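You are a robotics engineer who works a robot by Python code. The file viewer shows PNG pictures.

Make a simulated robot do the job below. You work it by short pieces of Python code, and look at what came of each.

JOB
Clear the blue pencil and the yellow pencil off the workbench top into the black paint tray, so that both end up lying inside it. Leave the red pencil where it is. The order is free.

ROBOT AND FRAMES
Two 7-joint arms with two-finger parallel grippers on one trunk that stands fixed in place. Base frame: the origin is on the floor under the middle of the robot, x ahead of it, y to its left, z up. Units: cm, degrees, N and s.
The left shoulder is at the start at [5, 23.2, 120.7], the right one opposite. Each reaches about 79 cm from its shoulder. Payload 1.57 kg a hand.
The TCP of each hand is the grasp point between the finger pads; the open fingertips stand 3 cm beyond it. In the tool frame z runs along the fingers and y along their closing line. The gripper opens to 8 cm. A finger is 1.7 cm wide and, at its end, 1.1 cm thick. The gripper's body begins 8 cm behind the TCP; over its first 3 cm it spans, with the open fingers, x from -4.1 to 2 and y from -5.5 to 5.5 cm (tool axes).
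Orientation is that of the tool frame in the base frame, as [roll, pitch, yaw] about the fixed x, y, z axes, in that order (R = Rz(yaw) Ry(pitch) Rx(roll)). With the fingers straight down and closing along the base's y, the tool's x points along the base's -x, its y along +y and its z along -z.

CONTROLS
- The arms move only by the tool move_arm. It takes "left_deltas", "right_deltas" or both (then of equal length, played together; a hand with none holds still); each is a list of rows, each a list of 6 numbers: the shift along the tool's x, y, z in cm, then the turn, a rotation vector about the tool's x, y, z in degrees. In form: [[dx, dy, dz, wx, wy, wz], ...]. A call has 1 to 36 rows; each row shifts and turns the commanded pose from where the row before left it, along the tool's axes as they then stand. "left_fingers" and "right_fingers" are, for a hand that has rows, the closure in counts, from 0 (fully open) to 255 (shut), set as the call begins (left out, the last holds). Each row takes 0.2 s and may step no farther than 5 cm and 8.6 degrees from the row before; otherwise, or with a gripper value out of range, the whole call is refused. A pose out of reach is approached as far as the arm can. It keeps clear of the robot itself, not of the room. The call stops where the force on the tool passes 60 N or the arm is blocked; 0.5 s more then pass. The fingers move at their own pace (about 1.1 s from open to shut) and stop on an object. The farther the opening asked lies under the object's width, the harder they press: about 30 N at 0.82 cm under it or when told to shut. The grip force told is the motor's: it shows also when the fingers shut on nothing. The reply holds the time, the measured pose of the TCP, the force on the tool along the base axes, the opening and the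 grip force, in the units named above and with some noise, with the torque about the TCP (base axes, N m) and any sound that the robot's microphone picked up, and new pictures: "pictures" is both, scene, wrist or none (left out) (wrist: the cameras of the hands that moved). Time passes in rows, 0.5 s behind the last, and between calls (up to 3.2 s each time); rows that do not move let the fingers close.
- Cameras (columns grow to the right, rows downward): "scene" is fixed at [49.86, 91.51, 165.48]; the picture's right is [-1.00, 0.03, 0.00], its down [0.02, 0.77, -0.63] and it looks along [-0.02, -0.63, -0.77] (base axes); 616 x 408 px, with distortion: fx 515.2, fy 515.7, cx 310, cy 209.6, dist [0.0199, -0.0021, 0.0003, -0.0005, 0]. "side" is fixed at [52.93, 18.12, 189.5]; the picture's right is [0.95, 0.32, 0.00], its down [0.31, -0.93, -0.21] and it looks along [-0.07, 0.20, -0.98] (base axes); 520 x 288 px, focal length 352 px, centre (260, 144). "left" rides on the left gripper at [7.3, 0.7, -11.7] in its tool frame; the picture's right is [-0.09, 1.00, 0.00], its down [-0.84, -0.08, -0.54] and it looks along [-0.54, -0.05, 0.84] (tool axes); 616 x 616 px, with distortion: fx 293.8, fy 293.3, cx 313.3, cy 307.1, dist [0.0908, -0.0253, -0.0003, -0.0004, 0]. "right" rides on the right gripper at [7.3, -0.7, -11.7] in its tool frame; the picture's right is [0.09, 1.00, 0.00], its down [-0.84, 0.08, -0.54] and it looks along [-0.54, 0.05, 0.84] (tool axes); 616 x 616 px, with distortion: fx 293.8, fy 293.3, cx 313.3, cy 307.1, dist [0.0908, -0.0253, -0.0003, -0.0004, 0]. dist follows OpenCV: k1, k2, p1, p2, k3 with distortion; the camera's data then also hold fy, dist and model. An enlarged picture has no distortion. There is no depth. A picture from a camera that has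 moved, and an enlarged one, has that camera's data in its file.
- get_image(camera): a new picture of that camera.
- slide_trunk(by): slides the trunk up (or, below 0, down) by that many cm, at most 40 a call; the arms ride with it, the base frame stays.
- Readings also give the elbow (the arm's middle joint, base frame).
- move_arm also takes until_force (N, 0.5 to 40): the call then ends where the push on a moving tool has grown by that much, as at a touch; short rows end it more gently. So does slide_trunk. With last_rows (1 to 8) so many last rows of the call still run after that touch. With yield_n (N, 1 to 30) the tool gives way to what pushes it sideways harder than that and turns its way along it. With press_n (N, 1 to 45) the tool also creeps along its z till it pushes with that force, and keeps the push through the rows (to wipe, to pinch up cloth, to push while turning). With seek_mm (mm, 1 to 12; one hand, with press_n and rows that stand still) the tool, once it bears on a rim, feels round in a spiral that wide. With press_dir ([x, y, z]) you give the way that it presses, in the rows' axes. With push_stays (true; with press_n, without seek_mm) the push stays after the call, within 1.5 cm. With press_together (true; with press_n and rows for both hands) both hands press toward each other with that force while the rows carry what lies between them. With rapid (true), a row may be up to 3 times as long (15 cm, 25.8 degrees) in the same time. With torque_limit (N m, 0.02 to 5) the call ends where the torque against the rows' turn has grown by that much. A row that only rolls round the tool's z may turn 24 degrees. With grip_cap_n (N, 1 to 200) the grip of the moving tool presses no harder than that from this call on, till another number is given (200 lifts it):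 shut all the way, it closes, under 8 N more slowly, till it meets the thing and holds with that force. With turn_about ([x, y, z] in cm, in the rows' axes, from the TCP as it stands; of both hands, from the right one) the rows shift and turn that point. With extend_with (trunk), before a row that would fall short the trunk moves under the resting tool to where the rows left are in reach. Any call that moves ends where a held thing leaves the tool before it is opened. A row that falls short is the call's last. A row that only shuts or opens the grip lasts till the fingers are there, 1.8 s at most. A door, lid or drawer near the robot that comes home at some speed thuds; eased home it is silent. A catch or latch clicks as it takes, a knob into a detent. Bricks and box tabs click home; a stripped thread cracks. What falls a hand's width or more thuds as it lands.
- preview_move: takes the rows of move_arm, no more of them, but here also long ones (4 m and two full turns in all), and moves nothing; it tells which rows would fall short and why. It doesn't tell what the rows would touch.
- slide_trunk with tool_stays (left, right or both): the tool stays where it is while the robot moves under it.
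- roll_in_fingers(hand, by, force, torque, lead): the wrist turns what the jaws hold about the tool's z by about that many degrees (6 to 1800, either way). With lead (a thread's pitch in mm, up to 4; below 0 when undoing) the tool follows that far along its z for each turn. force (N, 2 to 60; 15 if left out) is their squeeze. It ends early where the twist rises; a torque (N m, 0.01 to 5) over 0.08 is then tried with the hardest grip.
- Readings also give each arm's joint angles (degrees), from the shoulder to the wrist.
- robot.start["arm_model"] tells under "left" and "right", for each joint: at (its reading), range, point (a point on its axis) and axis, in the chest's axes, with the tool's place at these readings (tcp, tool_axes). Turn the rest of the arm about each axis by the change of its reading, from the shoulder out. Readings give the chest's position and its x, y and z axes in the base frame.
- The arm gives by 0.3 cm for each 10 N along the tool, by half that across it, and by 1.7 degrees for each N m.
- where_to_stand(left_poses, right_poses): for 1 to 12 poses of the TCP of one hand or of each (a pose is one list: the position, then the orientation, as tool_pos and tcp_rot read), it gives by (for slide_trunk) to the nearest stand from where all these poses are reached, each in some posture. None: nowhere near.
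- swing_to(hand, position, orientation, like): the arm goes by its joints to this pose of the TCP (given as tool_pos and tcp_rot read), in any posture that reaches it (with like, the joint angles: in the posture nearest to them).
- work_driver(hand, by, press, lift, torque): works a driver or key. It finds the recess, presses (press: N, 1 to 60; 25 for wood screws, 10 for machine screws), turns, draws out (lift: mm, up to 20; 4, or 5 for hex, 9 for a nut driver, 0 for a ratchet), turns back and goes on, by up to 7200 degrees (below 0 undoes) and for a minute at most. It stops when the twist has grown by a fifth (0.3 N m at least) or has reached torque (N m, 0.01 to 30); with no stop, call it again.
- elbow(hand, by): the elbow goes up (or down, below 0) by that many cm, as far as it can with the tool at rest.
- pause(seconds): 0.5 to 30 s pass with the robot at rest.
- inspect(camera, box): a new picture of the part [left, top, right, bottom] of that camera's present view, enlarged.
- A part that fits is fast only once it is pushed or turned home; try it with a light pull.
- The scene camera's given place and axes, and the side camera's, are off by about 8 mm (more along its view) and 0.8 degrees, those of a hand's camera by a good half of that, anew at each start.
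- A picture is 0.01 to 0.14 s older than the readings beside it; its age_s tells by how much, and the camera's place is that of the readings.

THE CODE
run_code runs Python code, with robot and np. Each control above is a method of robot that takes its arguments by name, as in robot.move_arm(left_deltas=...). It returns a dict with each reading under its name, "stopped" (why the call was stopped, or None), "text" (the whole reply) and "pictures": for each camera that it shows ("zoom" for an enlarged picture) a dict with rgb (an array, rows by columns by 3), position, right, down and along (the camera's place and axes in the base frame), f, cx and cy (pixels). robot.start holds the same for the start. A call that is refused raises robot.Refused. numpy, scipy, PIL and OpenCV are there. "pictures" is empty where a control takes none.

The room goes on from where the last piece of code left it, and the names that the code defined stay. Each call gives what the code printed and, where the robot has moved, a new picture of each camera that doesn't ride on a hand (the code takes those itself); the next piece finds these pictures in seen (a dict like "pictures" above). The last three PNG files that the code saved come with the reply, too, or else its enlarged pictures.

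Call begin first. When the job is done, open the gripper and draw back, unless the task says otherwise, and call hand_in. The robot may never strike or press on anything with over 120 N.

Request:
begin()

```text
The code runs in /workdir/runs/start0.
t: 0.0
left_tool_pos: [31.33, 35.48, 125.46]
left_tcp_rot: [180.0, 0.0, -179.9]
left_ft_force: [0.4, -0.5, 1.1]
left_ft_torque: [0.01, 0.01, 0.04]
left_finger_gap: 8.01
left_grasp_force: 0.0
left_joint angles: [4.0, 129.0, 21.3, 104.0, 134.8, -100.6, 24.7]
left_elbow: [5.4, 45.34, 139.88]
right_tool_pos: [34.55, 4.04, 121.47]
right_tcp_rot: [179.9, 0.0, 180.0]
right_ft_force: [-0.2, 0.3, -0.1]
right_ft_torque: [0.0, -0.02, 0.03]
right_finger_gap: 7.96
right_grasp_force: 0.0
right_joint angles: [111.8, 2.4, -72.1, 84.1, 111.1, -109.6, 88.9]
right_elbow: [31.65, -22.54, 132.22]
trunk travel left (down, up): [-37.5, 6.8]
chest position: [-0.09, 0.03, 120.59]
chest axes: [[1.0, 0.0, 0.0], [0.0, 1.0, 0.0], [0.0, 0.0, 1.0]]
at 0 s; pictures: scene, side
```

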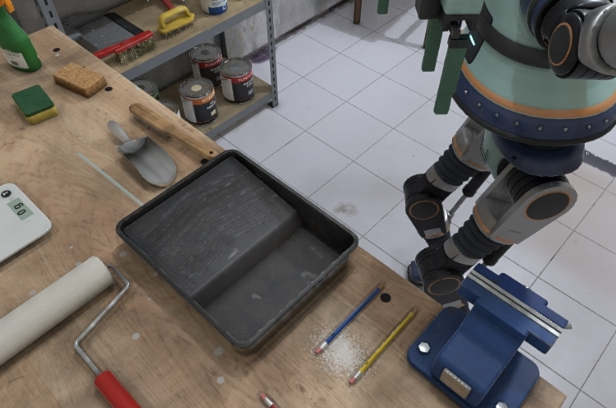

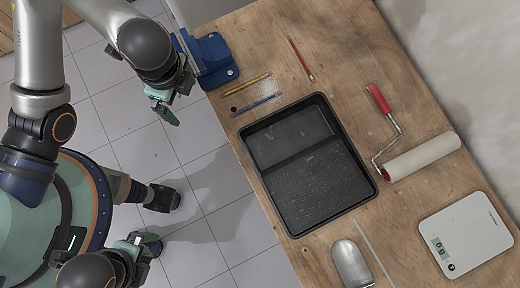

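```python
from PIL import Image
print(robot.start.keys())
for k,v in robot.start['pictures'].items():
    print(k,{a:b for a,b in v.items() if a!='rgb'})
r=robot.inspect(camera='scene',box=[280,260,460,408]); z1=r['pictures']['zoom']; print(r['text'])
Image.fromarray(z1['rgb']).save('z1.png')
r=robot.inspect(camera='side',box=[200,50,320,140]); z2=r['pictures']['zoom']
Image.fromarray(z2['rgb']).save('z2.png')
print({a:b for a,b in z1.items() if a!='rgb'},z1['rgb'].shape)
print({a:b for a,b in z2.items() if a!='rgb'},z2['rgb'].shape)
print(robot.start['arm_model'])
```

```text
dict_keys(['stopped', 'text', 't', 'left_tool_pos', 'left_tcp_rot', 'left_ft_force', 'left_ft_torque', 'left_finger_gap', 'left_grasp_force', 'left_joint angles', 'left_elbow', 'right_tool_pos', 'right_tcp_rot', 'right_ft_force', 'right_ft_torque', 'right_finger_gap', 'right_grasp_force', 'right_joint angles', 'right_elbow', 'trunk travel left (down, up)', 'chest position', 'chest axes', 'pictures', 'arm_model'])
scene {'position': array([ 49.86,  91.51, 165.48]), 'right': array([-0.9997,  0.0253,  0.    ]), 'down': array([ 0.0195,  0.7733, -0.6338]), 'along': array([-0.016 , -0.6336, -0.7735]), 'f': 515.2, 'cx': 310.0, 'cy': 209.6, 'fy': 515.7, 'dist': array([ 0.0199, -0.0021,  0.0003, -0.0005,  0.    ]), 'model': 'radial', 'age_s': 0.079}
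right {'position': array([ 27.26,   3.28, 133.22]), 'right': array([-9.240e-02,  9.957e-01, -5.000e-04]), 'down': array([0.8364, 0.0779, 0.5426]), 'along': array([ 0.5403,  0.0498, -0.84  ]), 'f': 293.8, 'cx': 313.3, 'cy': 307.1, 'fy': 293.3, 'dist': array([ 0.0908, -0.0253, -0.0003, -0.0004,  0.    ]), 'model': 'radial', 'age_s': 0.025}
left {'position': array([ 24.01,  36.13, 137.23]), 'right': array([ 9.370e-02,  9.956e-01, -6.000e-04]), 'down': array([ 0.8371, -0.0785,  0.5415]), 'along': array([ 0.5391, -0.0512, -0.8407]), 'f': 293.8, 'cx': 313.3, 'cy': 307.1, 'fy': 293.3, 'dist': array([ 0.0908, -0.0253, -0.0003, -0.0004,  0.    ]), 'model': 'radial', 'age_s': 0.028}
side {'position': array([ 52.93,  18.12, 189.5 ]), 'right': array([0.9471, 0.3209, 0.    ]), 'down': array([ 0.3136, -0.9258, -0.2109]), 'along': array([-0.0677,  0.1997, -0.9775]), 'f': 351.8, 'cx': 260.0, 'cy': 144.0, 'age_s': 0.109}
2.79 times; it has an f, cx and cy of its own
{'position': array([ 49.86,  91.51, 165.48]), 'right': array([-0.9997,  0.0253,  0.    ]), 'down': array([ 0.0195,  0.7733, -0.6338]), 'along': array([-0.016 , -0.6336, -0.7735]), 'f': 1435.9, 'cx': 140.9, 'cy': -140.1, 'age_s': 0.079} (411, 616, 3)
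{'position': array([ 52.93,  18.12, 189.5 ]), 'right': array([0.9471, 0.3209, 0.    ]), 'down': array([ 0.3136, -0.9258, -0.2109]), 'along': array([-0.0677,  0.1997, -0.9775]), 'f': 1125.7, 'cx': 260.0, 'cy': 300.8, 'age_s': 0.109} (288, 520, 3)
{'left': {'at': [4.0, 129.04, 21.28, 104.04, 134.85, -100.55, 24.67], 'range': [[-66.0, 170.0], [-23.0, 147.0], [-147.0, 147.0], [2.0, 144.0], [-164.0, 164.0], [-115.0, 115.0], [-172.0, 172.0]], 'point': [[5.0, 16.77, 0.0], [5.0, 23.21, 0.0], [4.61, 30.07, 5.55], [5.53, 45.63, 19.2], [14.03, 43.28, 22.26], [31.34, 35.33, 25.81], [31.35, 35.33, 20.31]], 'axis': [[0.0, -1.0, 0.0], [0.9976, 0.0, 0.0697], [0.0439, -0.7767, -0.6283], [0.4126, 0.5869, -0.6967], [-0.8933, 0.4102, -0.1835], [-0.4172, -0.9088, -0.0004], [-0.0004, -0.0002, 1.0]], 'slides': [False, False, False, False, False, False, False], 'tcp': [31.35, 35.34, 4.81], 'tool_axes': [[-1.0, -0.0003, -0.0004], [-0.0003, 1.0, 0.0002], [0.0004, 0.0002, -1.0]]}, 'right': {'at': [111.83, 2.36, -72.12, 84.12, 111.09, -109.64, 88.92], 'range': [[-66.0, 170.0], [-23.0, 147.0], [-147.0, 147.0], [2.0, 144.0], [-164.0, 164.0], [-115.0, 115.0], [-172.0, 172.0]], 'point': [[5.0, -16.77, 0.0], [5.0, -23.21, 0.0], [13.19, -23.57, 3.28], [32.16, -22.52, 11.54], [34.18, -14.21, 15.29], [34.52, 4.04, 21.8], [34.52, 4.04, 16.3]], 'axis': [[0.0, -1.0, 0.0], [0.3719, 0.0, -0.9283], [0.9275, -0.0412, 0.3716], [-0.3657, -0.3068, 0.8787], [0.0177, 0.9417, 0.3361], [0.9998, -0.0188, 0.0], [0.0, 0.0, -1.0]], 'slides': [False, False, False, False, False, False, False], 'tcp': [34.52, 4.04, 0.8], 'tool_axes': [[-1.0, 0.0, 0.0], [0.0, 1.0, 0.0], [0.0, 0.0, -1.0]]}}
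at 0 s; pictures: z1.png, z2.png
```

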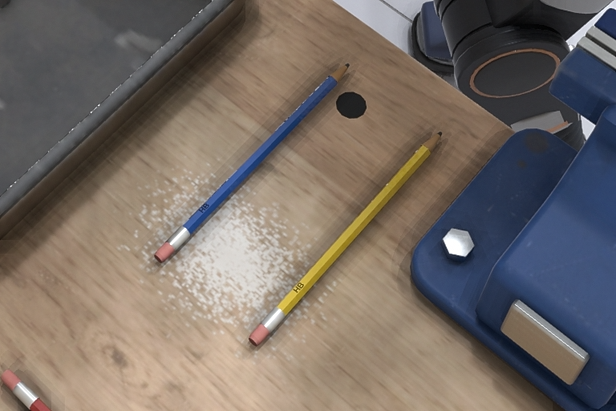

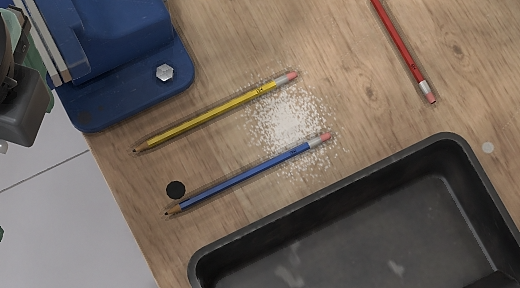

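```python
import cv2
from scipy.spatial.transform import Rotation as Ro
np.set_printoptions(precision=2,suppress=True)
def ray(c,u,v):
    if 'dist' in c and c.get('dist') is not None:
        K=np.array([[c['f'],0,c['cx']],[0,c.get('fy',c['f']),c['cy']],[0,0,1]])
        p=cv2.undistortPoints(np.array([[[u,v]]],float),K,np.array(c['dist'],float))[0,0]
    else: p=[(u-c['cx'])/c['f'],(v-c['cy'])/c['f']]
    d=np.array(c['right'])*p[0]+np.array(c['down'])*p[1]+np.array(c['along'])
    return np.array(c['position'],float),d/np.linalg.norm(d)
def tri(*obs):
    A=np.zeros((3,3));b=np.zeros(3);L=[]
    for c,u,v in obs:
        o,d=ray(c,u,v);M=np.eye(3)-np.outer(d,d);A+=M;b+=M@o;L.append((o,M))
    p=np.linalg.solve(A,b)
    return p,[round(float(np.linalg.norm(M@(p-o))),2) for o,M in L]
def onz(c,u,v,z):
    o,d=ray(c,u,v);return o+d*(z-o[2])/d[2]
def proj(c,P):
    d=np.array(P,float)-c['position'];x=np.array([d@c['right'],d@c['down'],d@c['along']])
    K=np.array([[c['f'],0,c['cx']],[0,c.get('fy',c['f']),c['cy']],[0,0,1]])
    return cv2.projectPoints(x[None],np.zeros(3),np.zeros(3),K,np.array(c.get('dist',np.zeros(5)),float))[0][0,0]
S0=robot.start['pictures']
for n,a,b in [('blue tip',(349,64),(164,214)),('blue er',(158,258),(330,136)),('yel tip',(441,132),(132,152)),('yel er',(253,342),(297,75)),('hole',(351,105),(176,189)),('bolt',(458,241),(165,72))]:
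    print(n,tri((z1,*a),(z2,*b)))
for n,a,b in [('t1',(357,240),(239,131)),('t2',(243,350),(322,92)),('t3',(117,229),(378,194)),('t4',(231,150),(292,238)),('vise1',(478,265),(172,34))]:
    print(n,tri((S0['scene'],*a),(S0['side'],*b)))
Image.fromarray(S0['left']['rgb']).save('l.png')
Image.fromarray(S0['right']['rgb']).save('r.png')
Image.fromarray(S0['scene']['rgb']).resize((1232,816),Image.LANCZOS).save('s.png')
```

```text
blue tip (array([34.98, 44.12, 86.86]), [0.48, 0.48])
blue er (array([47.49, 56.71, 86.69]), [0.5, 0.5])
yel tip (array([29.91, 48.99, 86.7 ]), [0.44, 0.44])
yel er (array([42.42, 61.71, 86.53]), [0.44, 0.44])
hole (array([35.16, 46.9 , 86.57]), [0.47, 0.47])
bolt (array([30.55, 57.  , 88.67]), [0.41, 0.41])
t1 (array([39.95, 39.39, 93.4 ]), [0.48, 0.48])
t2 (array([58.71, 58.5 , 92.38]), [0.35, 0.35])
t3 (array([82.01, 35.21, 92.32]), [0.65, 0.65])
t4 (array([63.12, 16.46, 93.16]), [0.66, 0.66])
vise1 (array([ 22.17,  53.68, 108.79]), [4.48, 4.48])
at 0 s; pictures: l.png, r.png, s.png
```

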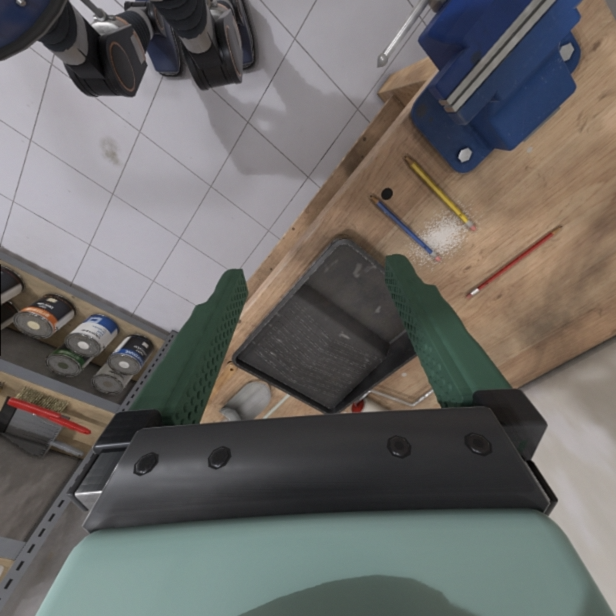

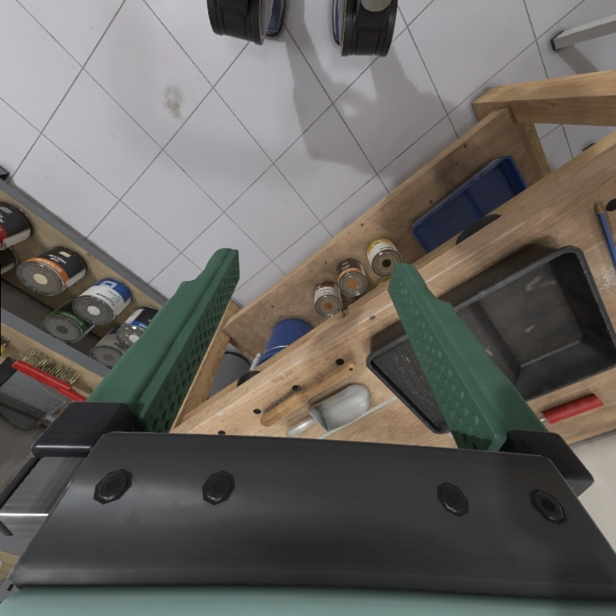

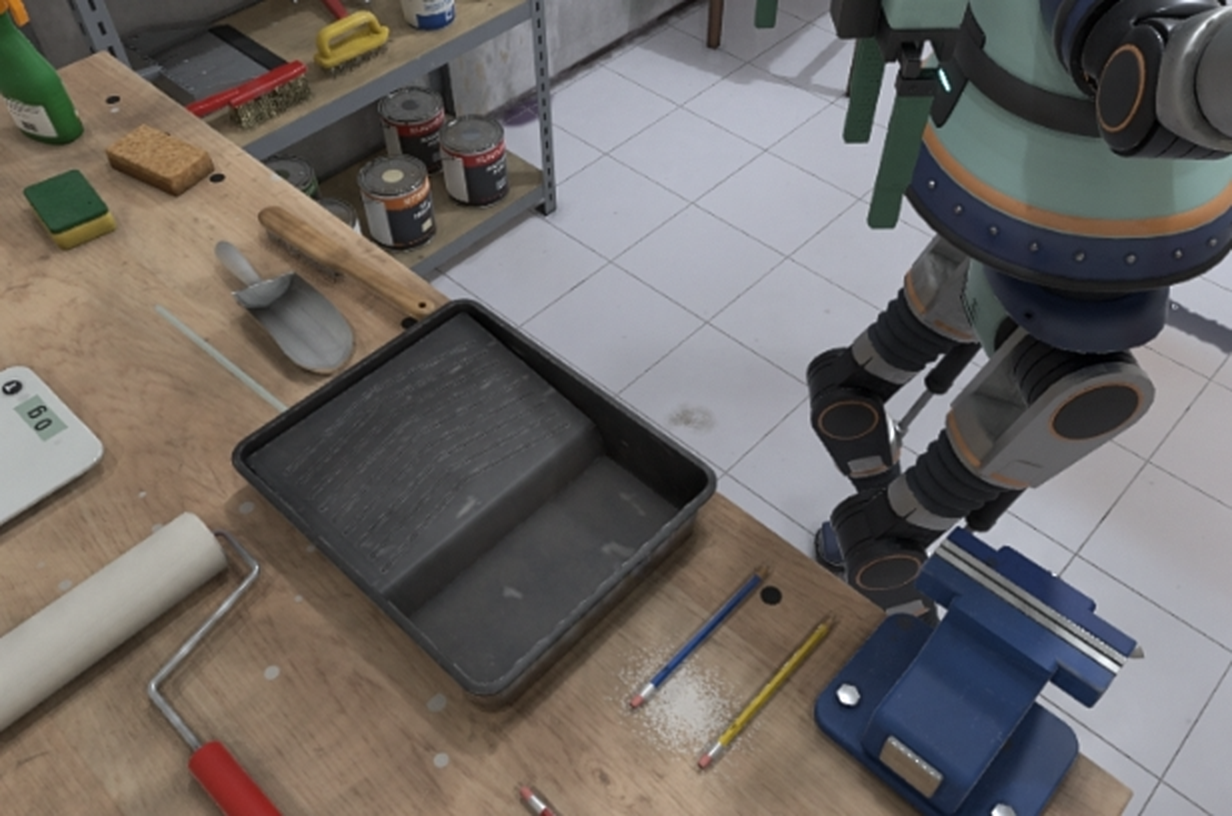

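```python
st=robot.start
def Rm(rpy): return Ro.from_euler('xyz',rpy,degrees=True)
def pose(): return np.array(st['left_tool_pos'],float),Rm(st['left_tcp_rot'])
def rows_to(p1,rpy,step=3.0,ang=6.0,start=None):
    p0,R0=start if start is not None else pose()
    p1=np.array(p1,float);R1=Rm(rpy)
    rv=(R0.inv()*R1).as_rotvec(degrees=True)
    n=int(max(1,np.ceil(np.linalg.norm(p1-p0)/step),np.ceil(np.linalg.norm(rv)/ang)))
    rows=[];R=R0
    for i in range(n):
        d=R.inv().apply((p1-p0)/n)
        rows.append([float(x) for x in list(d)+list(rv/n)])
        R=R*Ro.from_rotvec(rv/n,degrees=True)
    return rows
def show(r):
    print({k:r.get(k) for k in ['stopped','t','left_tool_pos','left_tcp_rot','left_ft_force','left_ft_torque','left_finger_gap','left_grasp_force','left_elbow','left_joint angles']})
def go(p,rpy,step=3.0,ang=6.0,hold=0,**kw):
    global st
    rows=rows_to(p,rpy,step,ang)+[[0]*6]*hold
    st=robot.move_arm(left_deltas=rows,**kw);show(st)
    if 'sound' in st['text'] or st['stopped']: print(st['text'])
    return st
def snap(name,cam='left'):
    r=robot.get_image(camera=cam);c=r['pictures'][cam];Image.fromarray(c['rgb']).save(name+'.png');return c
def zoom(name,cam,box):
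    r=robot.inspect(camera=cam,box=[int(b) for b in box]);c=r['pictures']['zoom'];Image.fromarray(c['rgb']).save(name+'.png');return c
rows=rows_to([41,51,112],[180,0,-135])
print(robot.preview_move(left_deltas=rows)['text'])
for p in ([41.2,50.4,89],[36.2,55.3,89],[54,43,92]):
    print(robot.preview_move(left_deltas=rows+rows_to(p,[180,0,-135],start=(np.array([41,51,112.]),Rm([180,0,-135]))))['text'])
go([41,51,112],[180,0,-135],hold=2)
c1=snap('c1')
```

```text
every row is in reach
every row is in reach
every row is in reach
left hand would fall short: row 17 (row 17: joint 1, 2 at its end (1 is at the shoulder); short by 1.6 cm and 0.0 degrees; another posture of the arm reaches the last pose; with extend_with the robot looks for a place from which the rows are in reach)
{'stopped': None, 't': 2.2, 'left_tool_pos': [41.14, 50.92, 112.06], 'left_tcp_rot': [-180.0, -0.1, -135.2], 'left_ft_force': [0.2, 0.4, 0.3], 'left_ft_torque': [0.03, 0.02, 0.02], 'left_finger_gap': 8.01, 'left_grasp_force': 0.1, 'left_elbow': [12.7, 47.43, 135.62], 'left_joint angles': [-21.1, 123.9, 9.6, 79.1, 124.0, -82.9, 41.0]}
at 2 s; pictures: scene, side, c1.png
```

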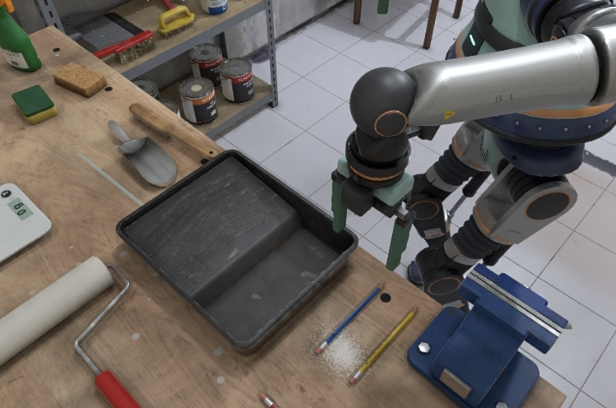

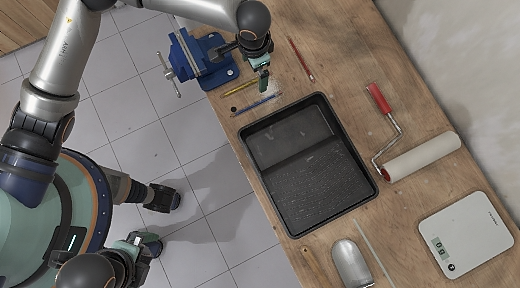

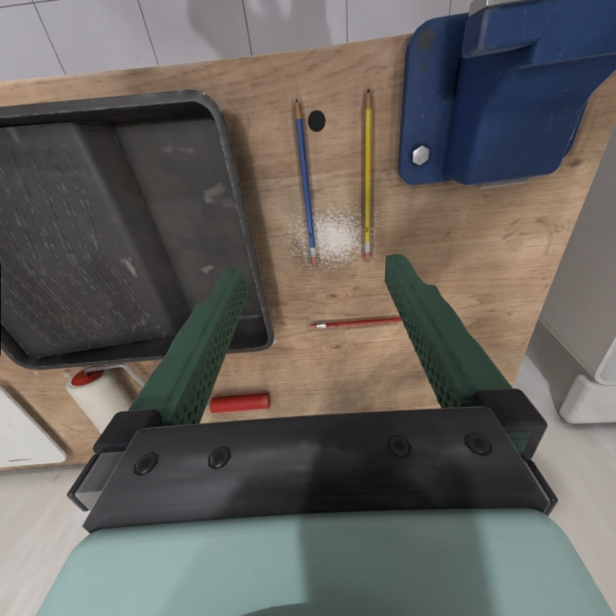

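```python
z3=zoom('z3','left',[240,70,440,280])
z4=zoom('z4','side',[150,10,260,110])
z5=zoom('z5','scene',[400,250,590,408])
print({a:b for a,b in c1.items() if a!='rgb'})
print({a:b for a,b in z3.items() if a!='rgb'})
```

```text
{'position': array([ 35.49,  46.34, 123.82]), 'right': array([-0.64,  0.77, -0.  ]), 'down': array([0.65, 0.54, 0.54]), 'along': array([ 0.42,  0.34, -0.84]), 'f': 293.8, 'cx': 313.3, 'cy': 307.1, 'fy': 293.3, 'dist': array([ 0.09, -0.03, -0.  , -0.  ,  0.  ]), 'model': 'radial', 'age_s': 0.031}
{'position': array([ 35.49,  46.34, 123.82]), 'right': array([-0.64,  0.77, -0.  ]), 'down': array([0.65, 0.54, 0.54]), 'along': array([ 0.42,  0.34, -0.84]), 'f': 903.5, 'cx': 228.1, 'cy': 698.0, 'age_s': 0.031}
at 2 s; pictures: z3.png, z4.png, z5.png
```

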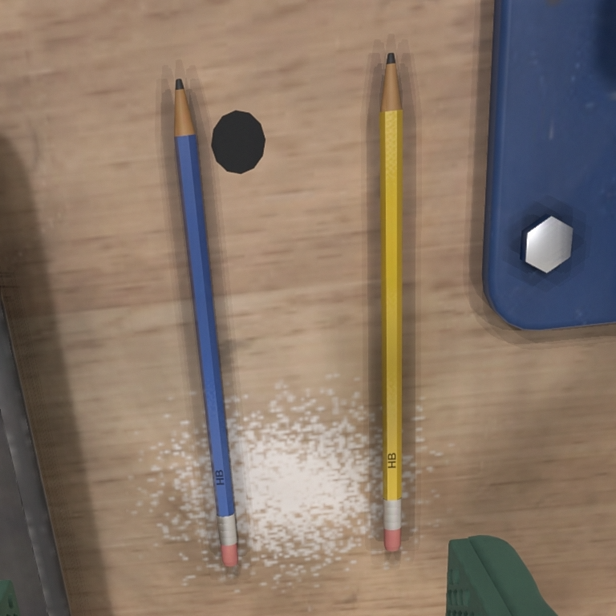

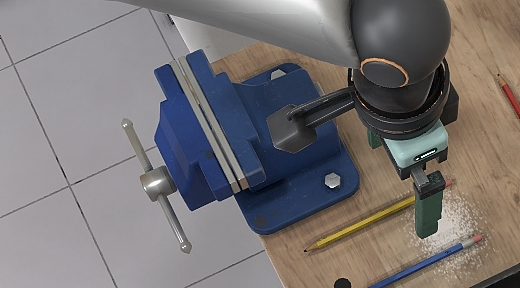

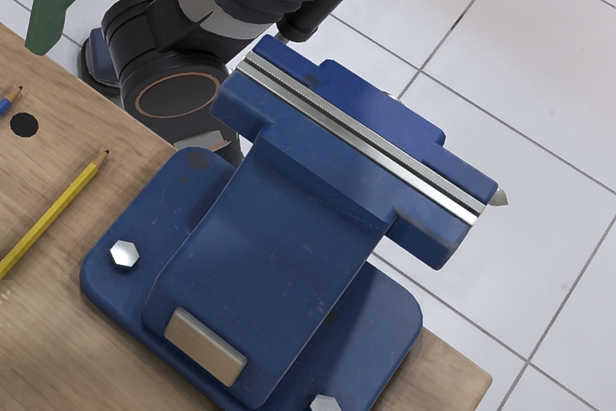

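```python
def sn(p): return np.array([(p[0]+p[1])/2**.5,(p[1]-p[0])/2**.5,p[2]])
def xy(s,n,z): return np.array([(s-n)/2**.5,(s+n)/2**.5,z])
L0=S0['left']
for n,a,b,c,d in [('blue tip',(349,64),(164,214),(179,79),(370,195)),('blue er',(158,258),(330,136),(230,565),(439,259)),('yel tip',(441,132),(132,152),(391,53),(404,155)),('yel er',(253,342),(297,75),(392,550),(476,230)),('hole',(351,105),(176,189),(238,142),(387,193.5)),('bolt',(458,241),(165,72),(548,244),(464.5,155))]:
    p,e=tri((z1,*a),(z2,*b),(z3,*c),(L0,*d));print(n,p,sn(p),e)
    p,e=tri((z3,*c),(L0,*d));print('   hand only',p,sn(p),e, 'onz',sn(onz(z3,*c,86.6)))
for n,a,b in [('jaw near',(238,190),(243,62)),('jaw far',(176,60),(481,213)),('jaw corner',(266,180),(212,106))]:
    p,e=tri((z4,*a),(z5,*b));print(n,p,sn(p),e)
for n,a,b,c in [('well corner near-ramp',(302,228),None,(116,125)),('well corner far',(206,305),None,(166,337))]:
    p,e=tri((S0['scene'],*a),(c1,*c));print(n,p,sn(p),e)
for uv in [(208,96),(272,345),(240,200),(20,365)]:
    print(uv,sn(onz(c1,*uv,92.8)))
```

```text
blue tip [35.35 44.21 87.29] [56.26  6.26 87.29] [0.26, 0.79, 0.4, 0.23]
   hand only [35.74 44.27 86.52] [56.58  6.03 86.52] [0.01, 0.01] onz [56.58  6.05 86.6 ]
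blue er [47.76 56.7  87.32] [73.87  6.32 87.32] [0.37, 0.78, 0.44, 0.16]
   hand only [49.05 57.56 84.87] [75.39  6.02 84.87] [0.03, 0.03] onz [74.61  6.07 86.6 ]
yel tip [30.31 49.11 87.1 ] [56.16 13.29 87.1 ] [0.17, 0.78, 0.43, 0.24]
   hand only [30.63 49.32 86.26] [56.53 13.22 86.26] [0.05, 0.05] onz [56.55 13.22 86.6 ]
yel er [42.8  61.72 87.43] [73.91 13.37 87.43] [0.35, 0.82, 0.36, 0.29]
   hand only [43.2  61.88 87.24] [74.3  13.21 87.24] [0.03, 0.03] onz [74.58 13.28 86.6 ]
hole [35.5  46.94 86.97] [58.3   8.09 86.97] [0.27, 0.75, 0.36, 0.21]
   hand only [35.86 47.02 86.36] [58.6   7.89 86.36] [0.01, 0.01] onz [58.59  7.88 86.6 ]
bolt [30.98 57.03 89.13] [62.23 18.42 89.13] [0.2, 0.76, 0.37, 0.3]
   hand only [31.31 57.21 88.71] [62.59 18.31 88.71] [0.05, 0.05] onz [62.9 19.  86.6]
jaw near [24.11 49.51 97.98] [52.05 17.96 97.98] [0.18, 0.18]
jaw far [13.83 59.92 99.01] [52.14 32.59 99.01] [0.19, 0.19]
jaw corner [26.06 51.74 96.84] [55.02 18.16 96.84] [0.27, 0.27]
well corner near-ramp [49.84 31.22 86.25] [ 57.32 -13.17  86.25] [0.07, 0.07]
well corner far [66.77 48.29 91.05] [ 81.36 -13.06  91.05] [1.81, 1.81]
(208, 96) [56.02 -1.01 92.8 ]
(272, 345) [83.27 -0.5  92.8 ]
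(240, 200) [64.25 -0.39 92.8 ]
(20, 365) [ 83.17 -34.43  92.8 ]
at 2 s; pictures: none, as the robot has not moved
```

```python
RP=[180,0,-135]
go(xy(65.7,6.1,96),RP,step=2.0,hold=3,left_fingers=150)
print(sn(st['left_tool_pos']))
c2=snap('c2')
z6=zoom('z6','left',[170,60,470,360])
print({a:b for a,b in z6.items() if a!='rgb'})
```

```text
{'stopped': None, 't': 4.7, 'left_tool_pos': [42.06, 50.76, 96.17], 'left_tcp_rot': [-179.9, -0.1, -135.2], 'left_ft_force': [-0.7, -0.5, 0.7], 'left_ft_torque': [0.02, 0.0, 0.01], 'left_finger_gap': 3.29, 'left_grasp_force': 0.1, 'left_elbow': [16.76, 48.49, 130.07], 'left_joint angles': [-43.5, 120.1, 11.4, 82.0, 120.3, -60.4, 43.3]}
[65.63  6.15 96.17]
{'position': array([ 36.39,  46.29, 107.88]), 'right': array([-0.64,  0.77, -0.  ]), 'down': array([0.65, 0.54, 0.54]), 'along': array([ 0.42,  0.34, -0.84]), 'f': 617.5, 'cx': 294.5, 'cy': 500.4, 'age_s': 0.045}
at 5 s; pictures: scene, side, c2.png, z6.png
```

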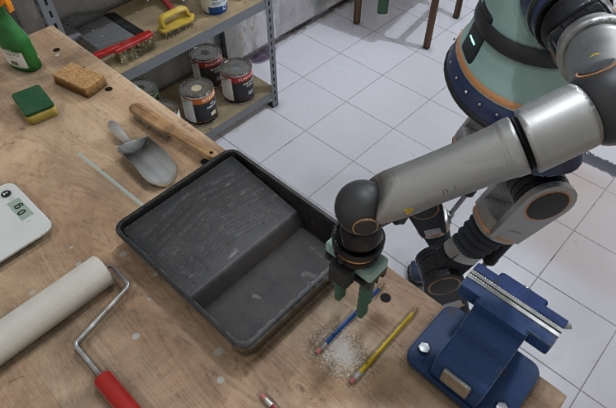

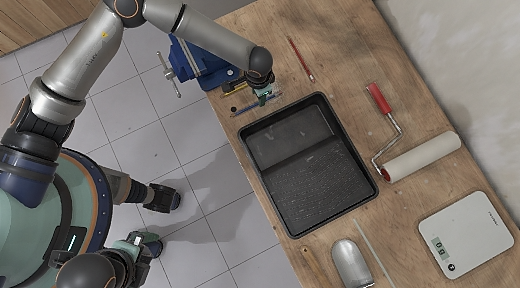

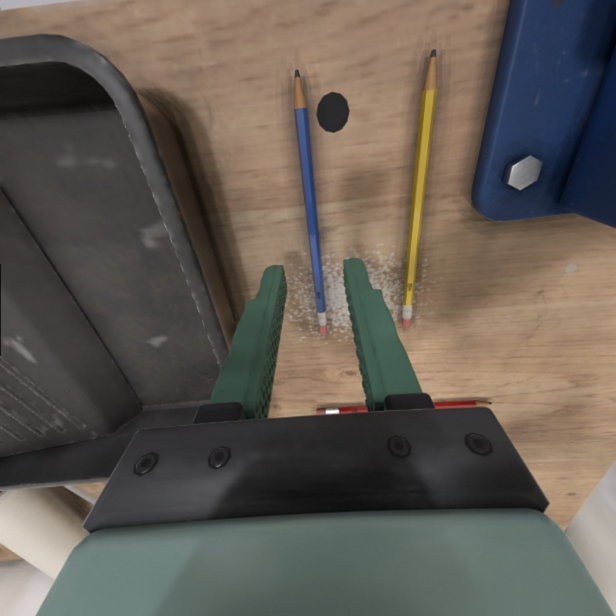

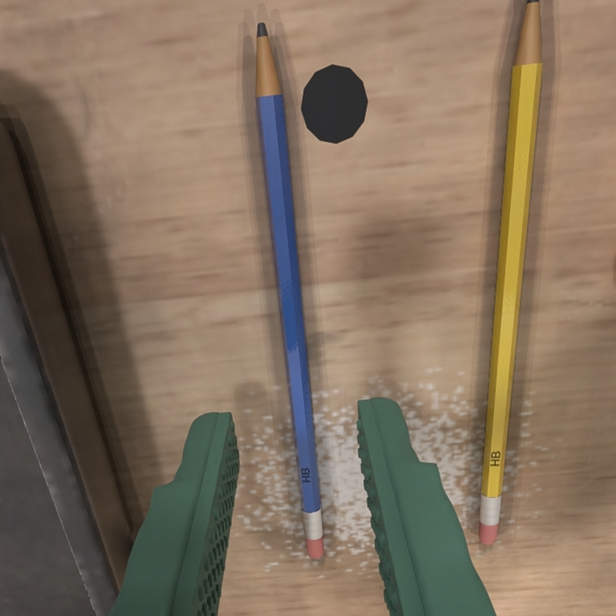

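```python
for n,a,b in [('blue tip',(179,79),(262,23)),('blue er',(230,565),(316,559)),('hole',(238,142),(334.5,104)),('yel er',(392,550),(487,544))]:
    p,e=tri((z3,*a),(z6,*b));print(n,sn(p),e,sn(onz(z6,*b,86.7)))
print('tips',sn(onz(z6,231,413,93.17)),sn(onz(z6,359,401,93.17)))
go(xy(65.7,6.1,91.0),RP,step=1.5,until_force=5)
go(xy(65.7,6.1,88.6),RP,step=0.2,until_force=3)
print(st['text'])
c3=snap('c3')
```

```text
blue tip [56.66  6.22 88.24] [0.11, 0.11] [56.54  6.28 86.7 ]
blue er [73.81  6.27 88.36] [0.13, 0.13] [75.1   6.34 86.7 ]
hole [58.52  7.86 91.65] [0.03, 0.03] [58.58  8.13 86.7 ]
yel er [73.78 13.09 88.3 ] [0.08, 0.08] [74.98 13.67 86.7 ]
tips [65.03  4.71 93.17] [65.01  8.03 93.17]
{'stopped': None, 't': 7.2, 'left_tool_pos': [42.07, 50.79, 91.0], 'left_tcp_rot': [180.0, 0.0, -134.7], 'left_ft_force': [-1.4, -0.9, 3.7], 'left_ft_torque': [0.02, 0.04, -0.04], 'left_finger_gap': 3.3, 'left_grasp_force': 0.2, 'left_elbow': [18.81, 48.15, 128.23], 'left_joint angles': [-54.5, 120.9, 14.6, 79.5, 121.1, -53.4, 43.2]}
{'stopped': "stopped in row 3 (left hand): the force on the tool changed by as much as was asked; the commanded pose now lies on the row's line, as far along as the tool got", 't': 8.3, 'left_tool_pos': [42.09, 50.77, 91.0], 'left_tcp_rot': [180.0, 0.0, -134.7], 'left_ft_force': [0.4, 0.3, 2.5], 'left_ft_torque': [0.04, 0.04, 0.01], 'left_finger_gap': 3.25, 'left_grasp_force': 0.1, 'left_elbow': [18.81, 48.15, 128.23], 'left_joint angles': [-54.4, 120.8, 14.6, 79.6, 121.0, -53.4, 43.2]}
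t: 8.3
left_tool_pos: [42.09, 50.77, 91.0]
left_tcp_rot: [180.0, 0.0, -134.7]
left_ft_force: [0.4, 0.3, 2.5]
left_ft_torque: [0.04, 0.04, 0.01]
left_finger_gap: 3.25
left_grasp_force: 0.1
left_joint angles: [-54.4, 120.8, 14.6, 79.6, 121.0, -53.4, 43.2]
left_elbow: [18.81, 48.15, 128.23]
right_tool_pos: [34.54, 4.01, 121.48]
right_tcp_rot: [179.9, 0.0, 180.0]
right_ft_force: [0.6, 0.0, -1.3]
right_ft_torque: [-0.01, 0.02, 0.0]
right_finger_gap: 7.96
right_grasp_force: 0.1
right_joint angles: [111.8, 2.4, -72.1, 84.2, 111.1, -109.6, 88.9]
right_elbow: [31.65, -22.54, 132.22]
left joints allow a turn about the tool's z of: [220.0, -150.0]
trunk travel left (down, up): [-37.5, 6.7]
chest position: [-0.11, 0.0, 120.63]
chest axes: [[1.0, 0.0, 0.0002], [0.0, 1.0, 0.0003], [-0.0002, -0.0003, 1.0]]
stopped in row 3 (left hand): the force on the tool changed by as much as was asked; the commanded pose now lies on the row's line, as far along as the tool got
t: 8.3
left_tool_pos: [42.09, 50.77, 91.0]
left_tcp_rot: [180.0, 0.0, -134.7]
left_ft_force: [0.4, 0.3, 2.5]
left_ft_torque: [0.04, 0.04, 0.01]
left_finger_gap: 3.25
left_grasp_force: 0.1
left_joint angles: [-54.4, 120.8, 14.6, 79.6, 121.0, -53.4, 43.2]
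left_elbow: [18.81, 48.15, 128.23]
right_tool_pos: [34.54, 4.01, 121.48]
right_tcp_rot: [179.9, 0.0, 180.0]
right_ft_force: [0.6, 0.0, -1.3]
right_ft_torque: [-0.01, 0.02, 0.0]
right_finger_gap: 7.96
right_grasp_force: 0.1
right_joint angles: [111.8, 2.4, -72.1, 84.2, 111.1, -109.6, 88.9]
right_elbow: [31.65, -22.54, 132.22]
left joints allow a turn about the tool's z of: [220.0, -150.0]
trunk travel left (down, up): [-37.5, 6.7]
chest position: [-0.11, 0.0, 120.63]
chest axes: [[1.0, 0.0, 0.0002], [0.0, 1.0, 0.0003], [-0.0002, -0.0003, 1.0]]
stopped in row 3 (left hand): the force on the tool changed by as much as was asked; the commanded pose now lies on the row's line, as far along as the tool got
at 8 s; pictures: scene, side, c3.png
```

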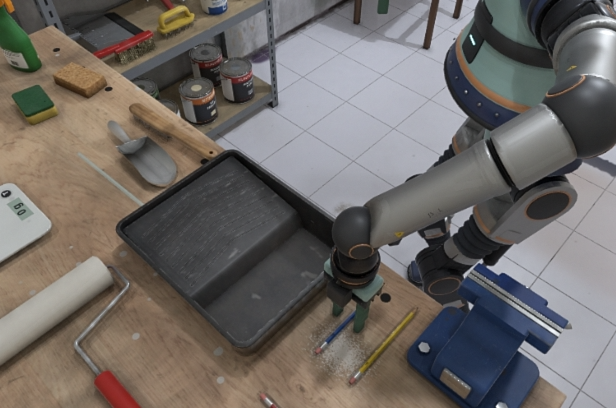

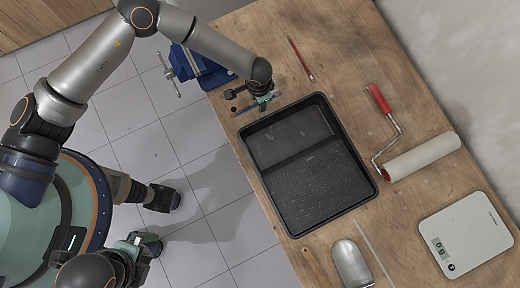

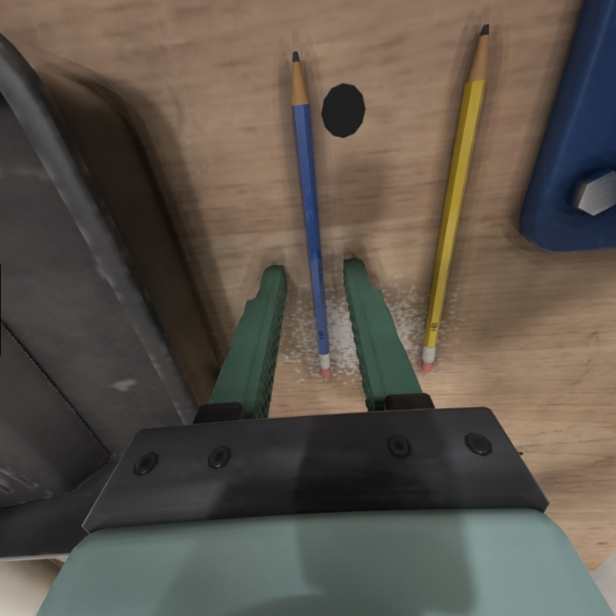

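```python
for n,a,b,c in [('blue tip',(179,79),(262,23),(296,52)),('blue er',(230,565),(316,559),(326,378)),('yel er',(392,550),(487,544),(426,373))]:
    p,e=tri((z3,*a),(z6,*b),(c3,*c));print(n,sn(p),e,sn(onz(c3,*c,88.35)))
print(sn(onz(c3,486,25,88.35)),sn(onz(z3,391,53,88.35)))
r=robot.pause(seconds=1);show(r)
z7=zoom('z7','left',[240,200,400,360])
z8=zoom('z8','scene',[300,270,420,370])
```

```text
blue tip [56.64  6.2  87.88] [0.1, 0.11, 0.02] [56.71  6.21 88.35]
blue er [73.91  6.25 88.18] [0.12, 0.14, 0.03] [73.69  6.24 88.35]
yel er [73.81 13.08 88.25] [0.06, 0.11, 0.05] [73.73 12.98 88.35]
[56.68 12.87 88.35] [56.62 12.96 88.35]
{'stopped': None, 't': 9.3, 'left_tool_pos': [42.09, 50.77, 91.0], 'left_tcp_rot': [180.0, 0.0, -134.7], 'left_ft_force': [0.7, 0.0, 2.2], 'left_ft_torque': [0.05, 0.02, 0.01], 'left_finger_gap': 3.3, 'left_grasp_force': 0.1, 'left_elbow': [18.81, 48.15, 128.23], 'left_joint angles': [-54.4, 120.8, 14.6, 79.6, 121.0, -53.4, 43.3]}
at 9 s; pictures: scene, side, z7.png, z8.png
```

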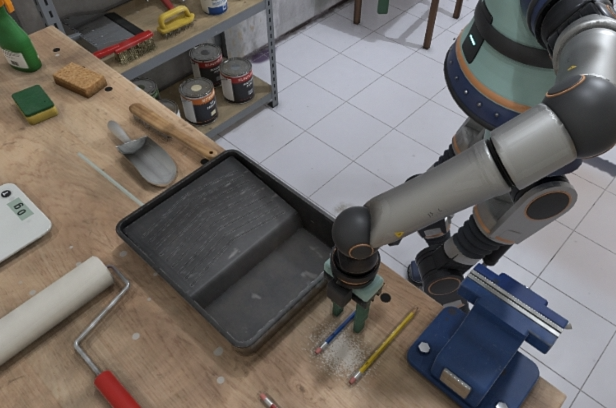

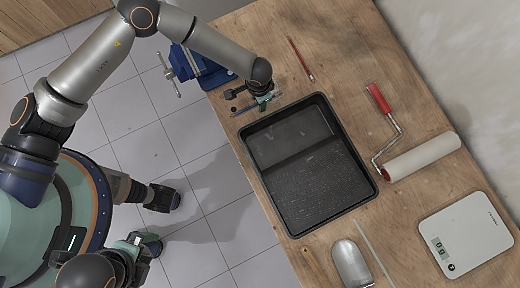

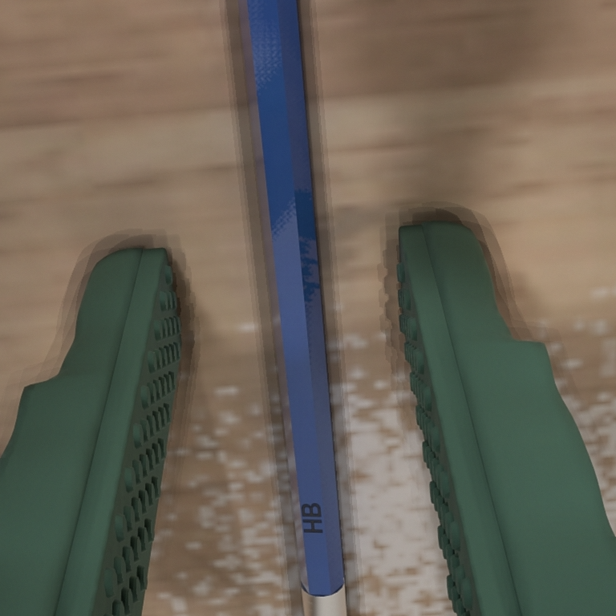

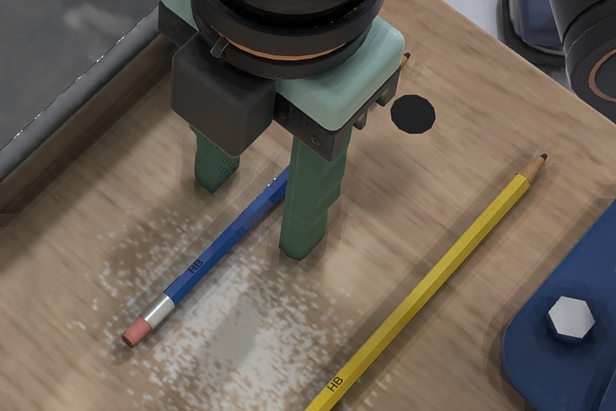

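```python
st=robot.move_arm(left_deltas=[[0,0,-0.12,0,0,0],[0]*6,[0]*6]);show(st)
st=robot.move_arm(left_deltas=[[0]*6]*8,left_fingers=255,grip_cap_n=18);show(st)
z9=zoom('z9','left',[240,200,400,360])
st=robot.move_arm(left_deltas=[[0,0,-0.5,0,0,0]]*6+[[0]*6]*2);show(st)
c4=snap('c4')
z8=zoom('z8','scene',[300,270,420,370])
```

```text
{'stopped': None, 't': 10.0, 'left_tool_pos': [42.17, 50.77, 90.87], 'left_tcp_rot': [180.0, -0.1, -134.7], 'left_ft_force': [0.3, -1.0, -0.3], 'left_ft_torque': [0.0, 0.02, 0.04], 'left_finger_gap': 3.3, 'left_grasp_force': 0.1, 'left_elbow': [18.59, 48.35, 128.45], 'left_joint angles': [-54.2, 120.7, 14.5, 79.7, 120.9, -53.5, 43.3]}
{'stopped': None, 't': 12.8, 'left_tool_pos': [42.21, 50.74, 90.89], 'left_tcp_rot': [179.8, 0.2, -134.8], 'left_ft_force': [0.4, 0.8, 0.5], 'left_ft_torque': [0.02, -0.01, 0.02], 'left_finger_gap': 0.66, 'left_grasp_force': 24.9, 'left_elbow': [18.57, 48.34, 128.42], 'left_joint angles': [-54.0, 120.9, 14.3, 80.0, 120.6, -53.2, 43.9]}
{'stopped': None, 't': 14.5, 'left_tool_pos': [42.17, 50.64, 93.97], 'left_tcp_rot': [179.8, 0.2, -134.6], 'left_ft_force': [1.4, 0.3, -0.5], 'left_ft_torque': [0.05, -0.01, 0.0], 'left_finger_gap': 0.66, 'left_grasp_force': 24.4, 'left_elbow': [17.68, 48.34, 129.57], 'left_joint angles': [-47.9, 120.4, 12.9, 81.6, 119.7, -57.4, 44.6]}
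at 15 s; pictures: scene, side, z9.png, c4.png, z8.png
```

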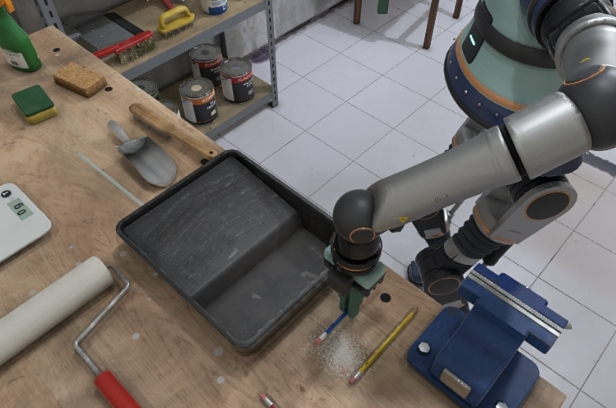

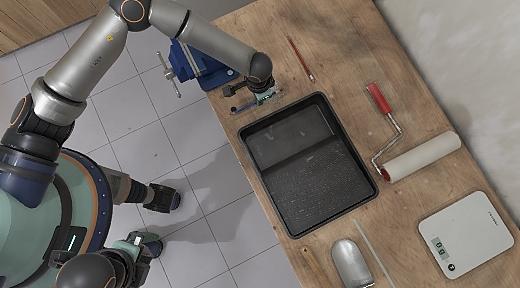

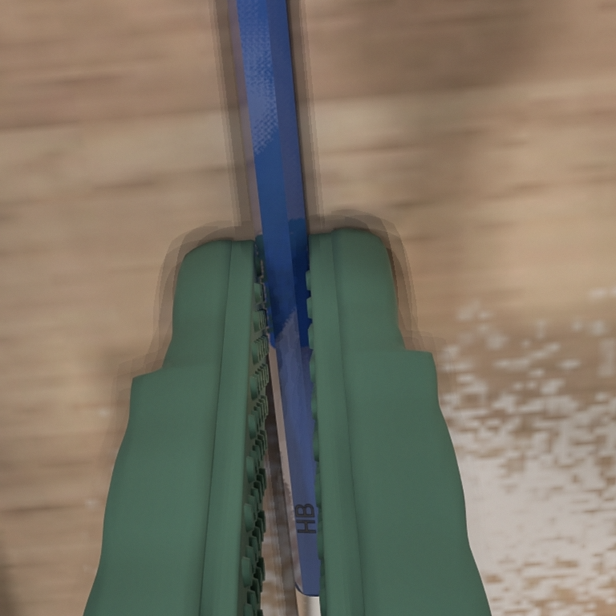

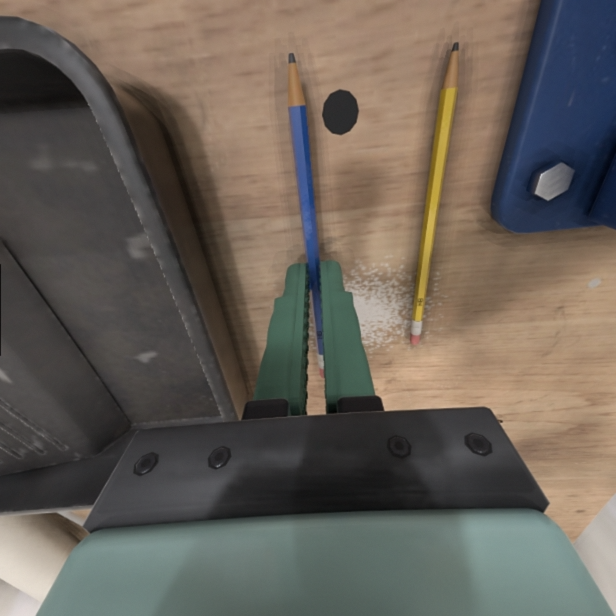

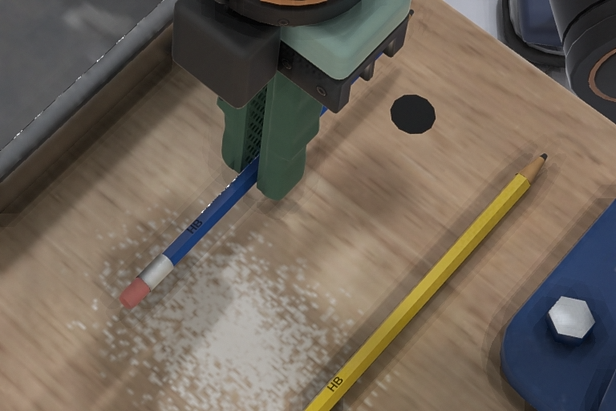

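```python
go(xy(65.7,6.1,104),RP,step=1.5)
go(xy(69.8,-7.5,104),RP,step=1.5,hold=2)
print(robot.preview_move(left_deltas=rows_to(xy(69.8,-8.5,90.8),RP,step=1))['text'])
c5=snap('c5')
z10=zoom('z10','scene',[170,190,380,370])
z11=zoom('z11','side',[225,75,365,190])
```

```text
{'stopped': None, 't': 16.4, 'left_tool_pos': [41.92, 50.75, 103.99], 'left_tcp_rot': [-179.7, 0.0, -135.3], 'left_ft_force': [1.2, -0.1, 0.1], 'left_ft_torque': [-0.01, -0.05, -0.04], 'left_finger_gap': 0.65, 'left_grasp_force': 24.8, 'left_elbow': [14.66, 48.3, 132.46], 'left_joint angles': [-31.5, 120.3, 11.4, 81.7, 120.4, -72.4, 43.2]}
{'stopped': None, 't': 18.9, 'left_tool_pos': [54.85, 44.15, 104.23], 'left_tcp_rot': [179.8, 0.0, -135.0], 'left_ft_force': [-0.5, -0.1, -0.4], 'left_ft_torque': [0.04, -0.02, -0.02], 'left_finger_gap': 0.65, 'left_grasp_force': 25.0, 'left_elbow': [26.85, 40.26, 130.32], 'left_joint angles': [-62.0, 142.9, 29.4, 49.7, 135.3, -76.3, 39.6]}
left hand would fall short: row 7, 8, 9, 10, 11, 12, 13, 14 (row 7: joint 1, 2 at its end (1 is at the shoulder); short by 0.8 cm and 0.0 degrees; another posture of the arm reaches the last pose; with extend_with the robot looks for a place from which the rows are in reach)
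at 19 s; pictures: scene, side, c5.png, z10.png, z11.png
```

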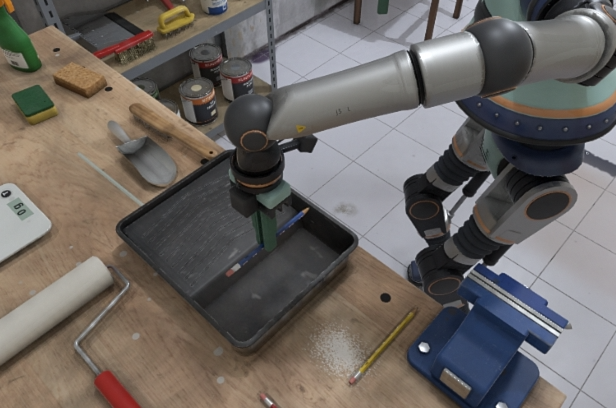

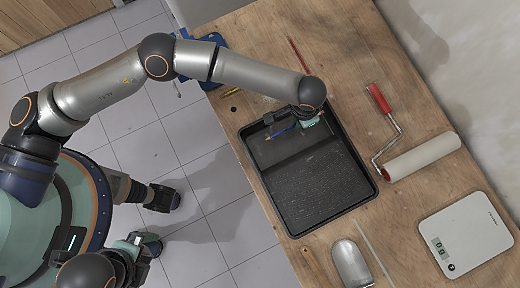

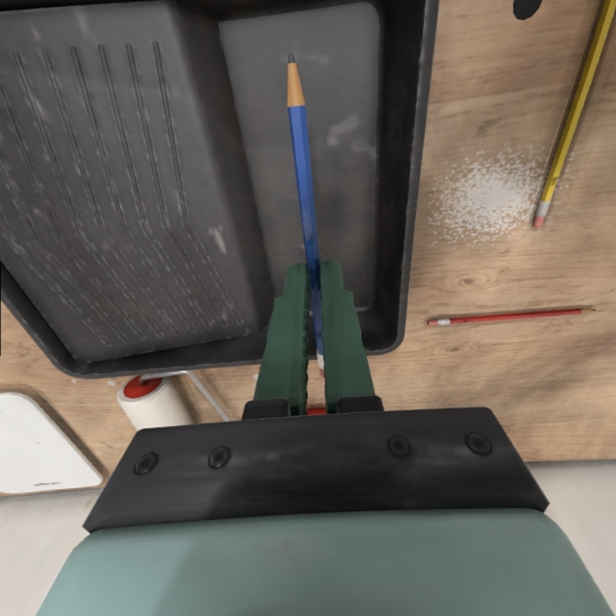

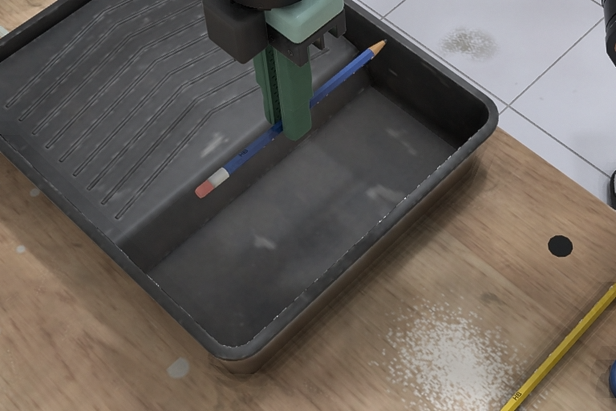

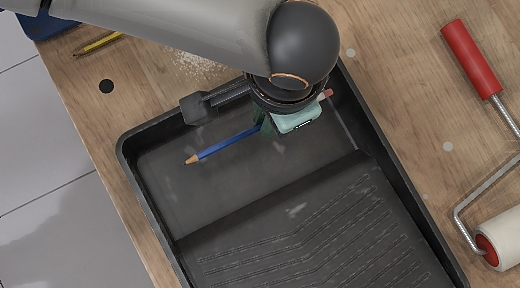

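```python
for uv in [(220,22),(378,5),(372,305),(266,290)]:
    print(uv,sn(onz(c5,*uv,88.2)))
print(sn(tri((c1,116,125),(c5,220,22))[0]), sn(tri((c1,272,345),(c5,400,346))[0]))
st=robot.slide_trunk(by=-9,tool_stays='left');show(st);print(st['chest position'],st['right_tool_pos'])
print(robot.preview_move(left_deltas=rows_to(xy(69.8,-8.5,90.8),RP,step=1))['text'])
```

```text
(220, 22) [ 57.64 -12.42  88.2 ]
(378, 5) [57.82 -2.08 88.2 ]
(372, 305) [80.89 -1.93 88.2 ]
(266, 290) [ 77.88 -13.27  88.2 ]
[ 57.37 -12.7   86.91] [82.29 -0.2  93.84]
{'stopped': None, 't': 20.9, 'left_tool_pos': [54.71, 44.17, 104.13], 'left_tcp_rot': [179.9, 0.1, -135.0], 'left_ft_force': [0.0, 0.7, -0.1], 'left_ft_torque': [-0.01, 0.01, -0.01], 'left_finger_gap': 0.65, 'left_grasp_force': 24.6, 'left_elbow': [26.66, 38.76, 124.02], 'left_joint angles': [-56.8, 145.9, 32.4, 40.4, 134.7, -89.5, 36.9]}
[-0.08, 0.02, 111.7] [34.43, 4.06, 112.49]
every row is in reach
at 21 s; pictures: scene, side
```

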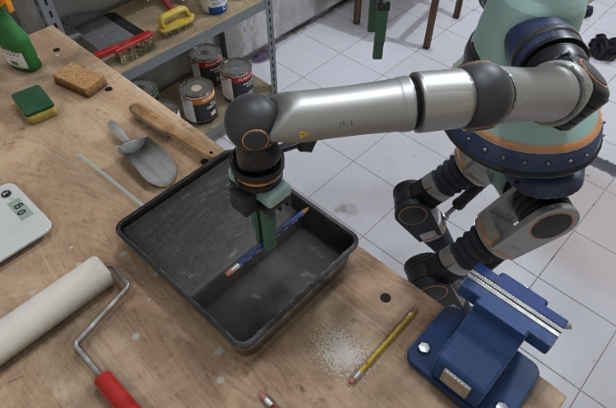

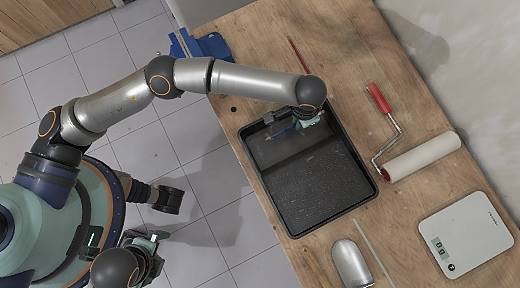

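```python
go(xy(69.7,-9.2,98),RP,step=1.5,hold=1)
go(xy(69.7,-9.2,93),RP,step=0.5,until_force=4)
c6=snap('c6')
if not st['stopped']:
    rows=rows_to(xy(69.7,-9.2,90.6),RP,step=0.12)
    st=robot.move_arm(left_deltas=rows,until_force=3);show(st)
c7=snap('c7')
z10=zoom('z10','scene',[170,190,380,370])
```

```text
{'stopped': None, 't': 22.3, 'left_tool_pos': [55.99, 42.95, 97.87], 'left_tcp_rot': [179.8, 0.0, -135.0], 'left_ft_force': [0.2, 0.6, -0.6], 'left_ft_torque': [-0.03, 0.0, 0.01], 'left_finger_gap': 0.65, 'left_grasp_force': 24.3, 'left_elbow': [27.71, 39.15, 121.49], 'left_joint angles': [-63.3, 144.7, 36.6, 44.2, 131.4, -82.7, 40.6]}
{'stopped': None, 't': 24.6, 'left_tool_pos': [55.6, 42.64, 93.05], 'left_tcp_rot': [-179.9, -0.3, -135.1], 'left_ft_force': [0.4, 1.0, -0.7], 'left_ft_torque': [-0.01, 0.03, -0.03], 'left_finger_gap': 0.65, 'left_grasp_force': 24.8, 'left_elbow': [27.79, 40.02, 119.81], 'left_joint angles': [-66.6, 142.7, 36.5, 49.1, 130.7, -76.0, 42.5]}
{'stopped': "stopped in row 17 (left hand): the force on the tool changed by as much as was asked; the commanded pose now lies on the row's line, as far along as the tool got", 't': 28.5, 'left_tool_pos': [55.79, 42.78, 91.48], 'left_tcp_rot': [-179.8, -0.1, -135.1], 'left_ft_force': [-0.9, -0.4, 1.1], 'left_ft_torque': [0.02, -0.02, 0.01], 'left_finger_gap': 0.65, 'left_grasp_force': 24.9, 'left_elbow': [28.72, 39.25, 120.2], 'left_joint angles': [-67.2, 145.1, 29.3, 48.6, 137.5, -71.7, 40.2]}
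at 28 s; pictures: scene, side, c6.png, c7.png, z10.png
```

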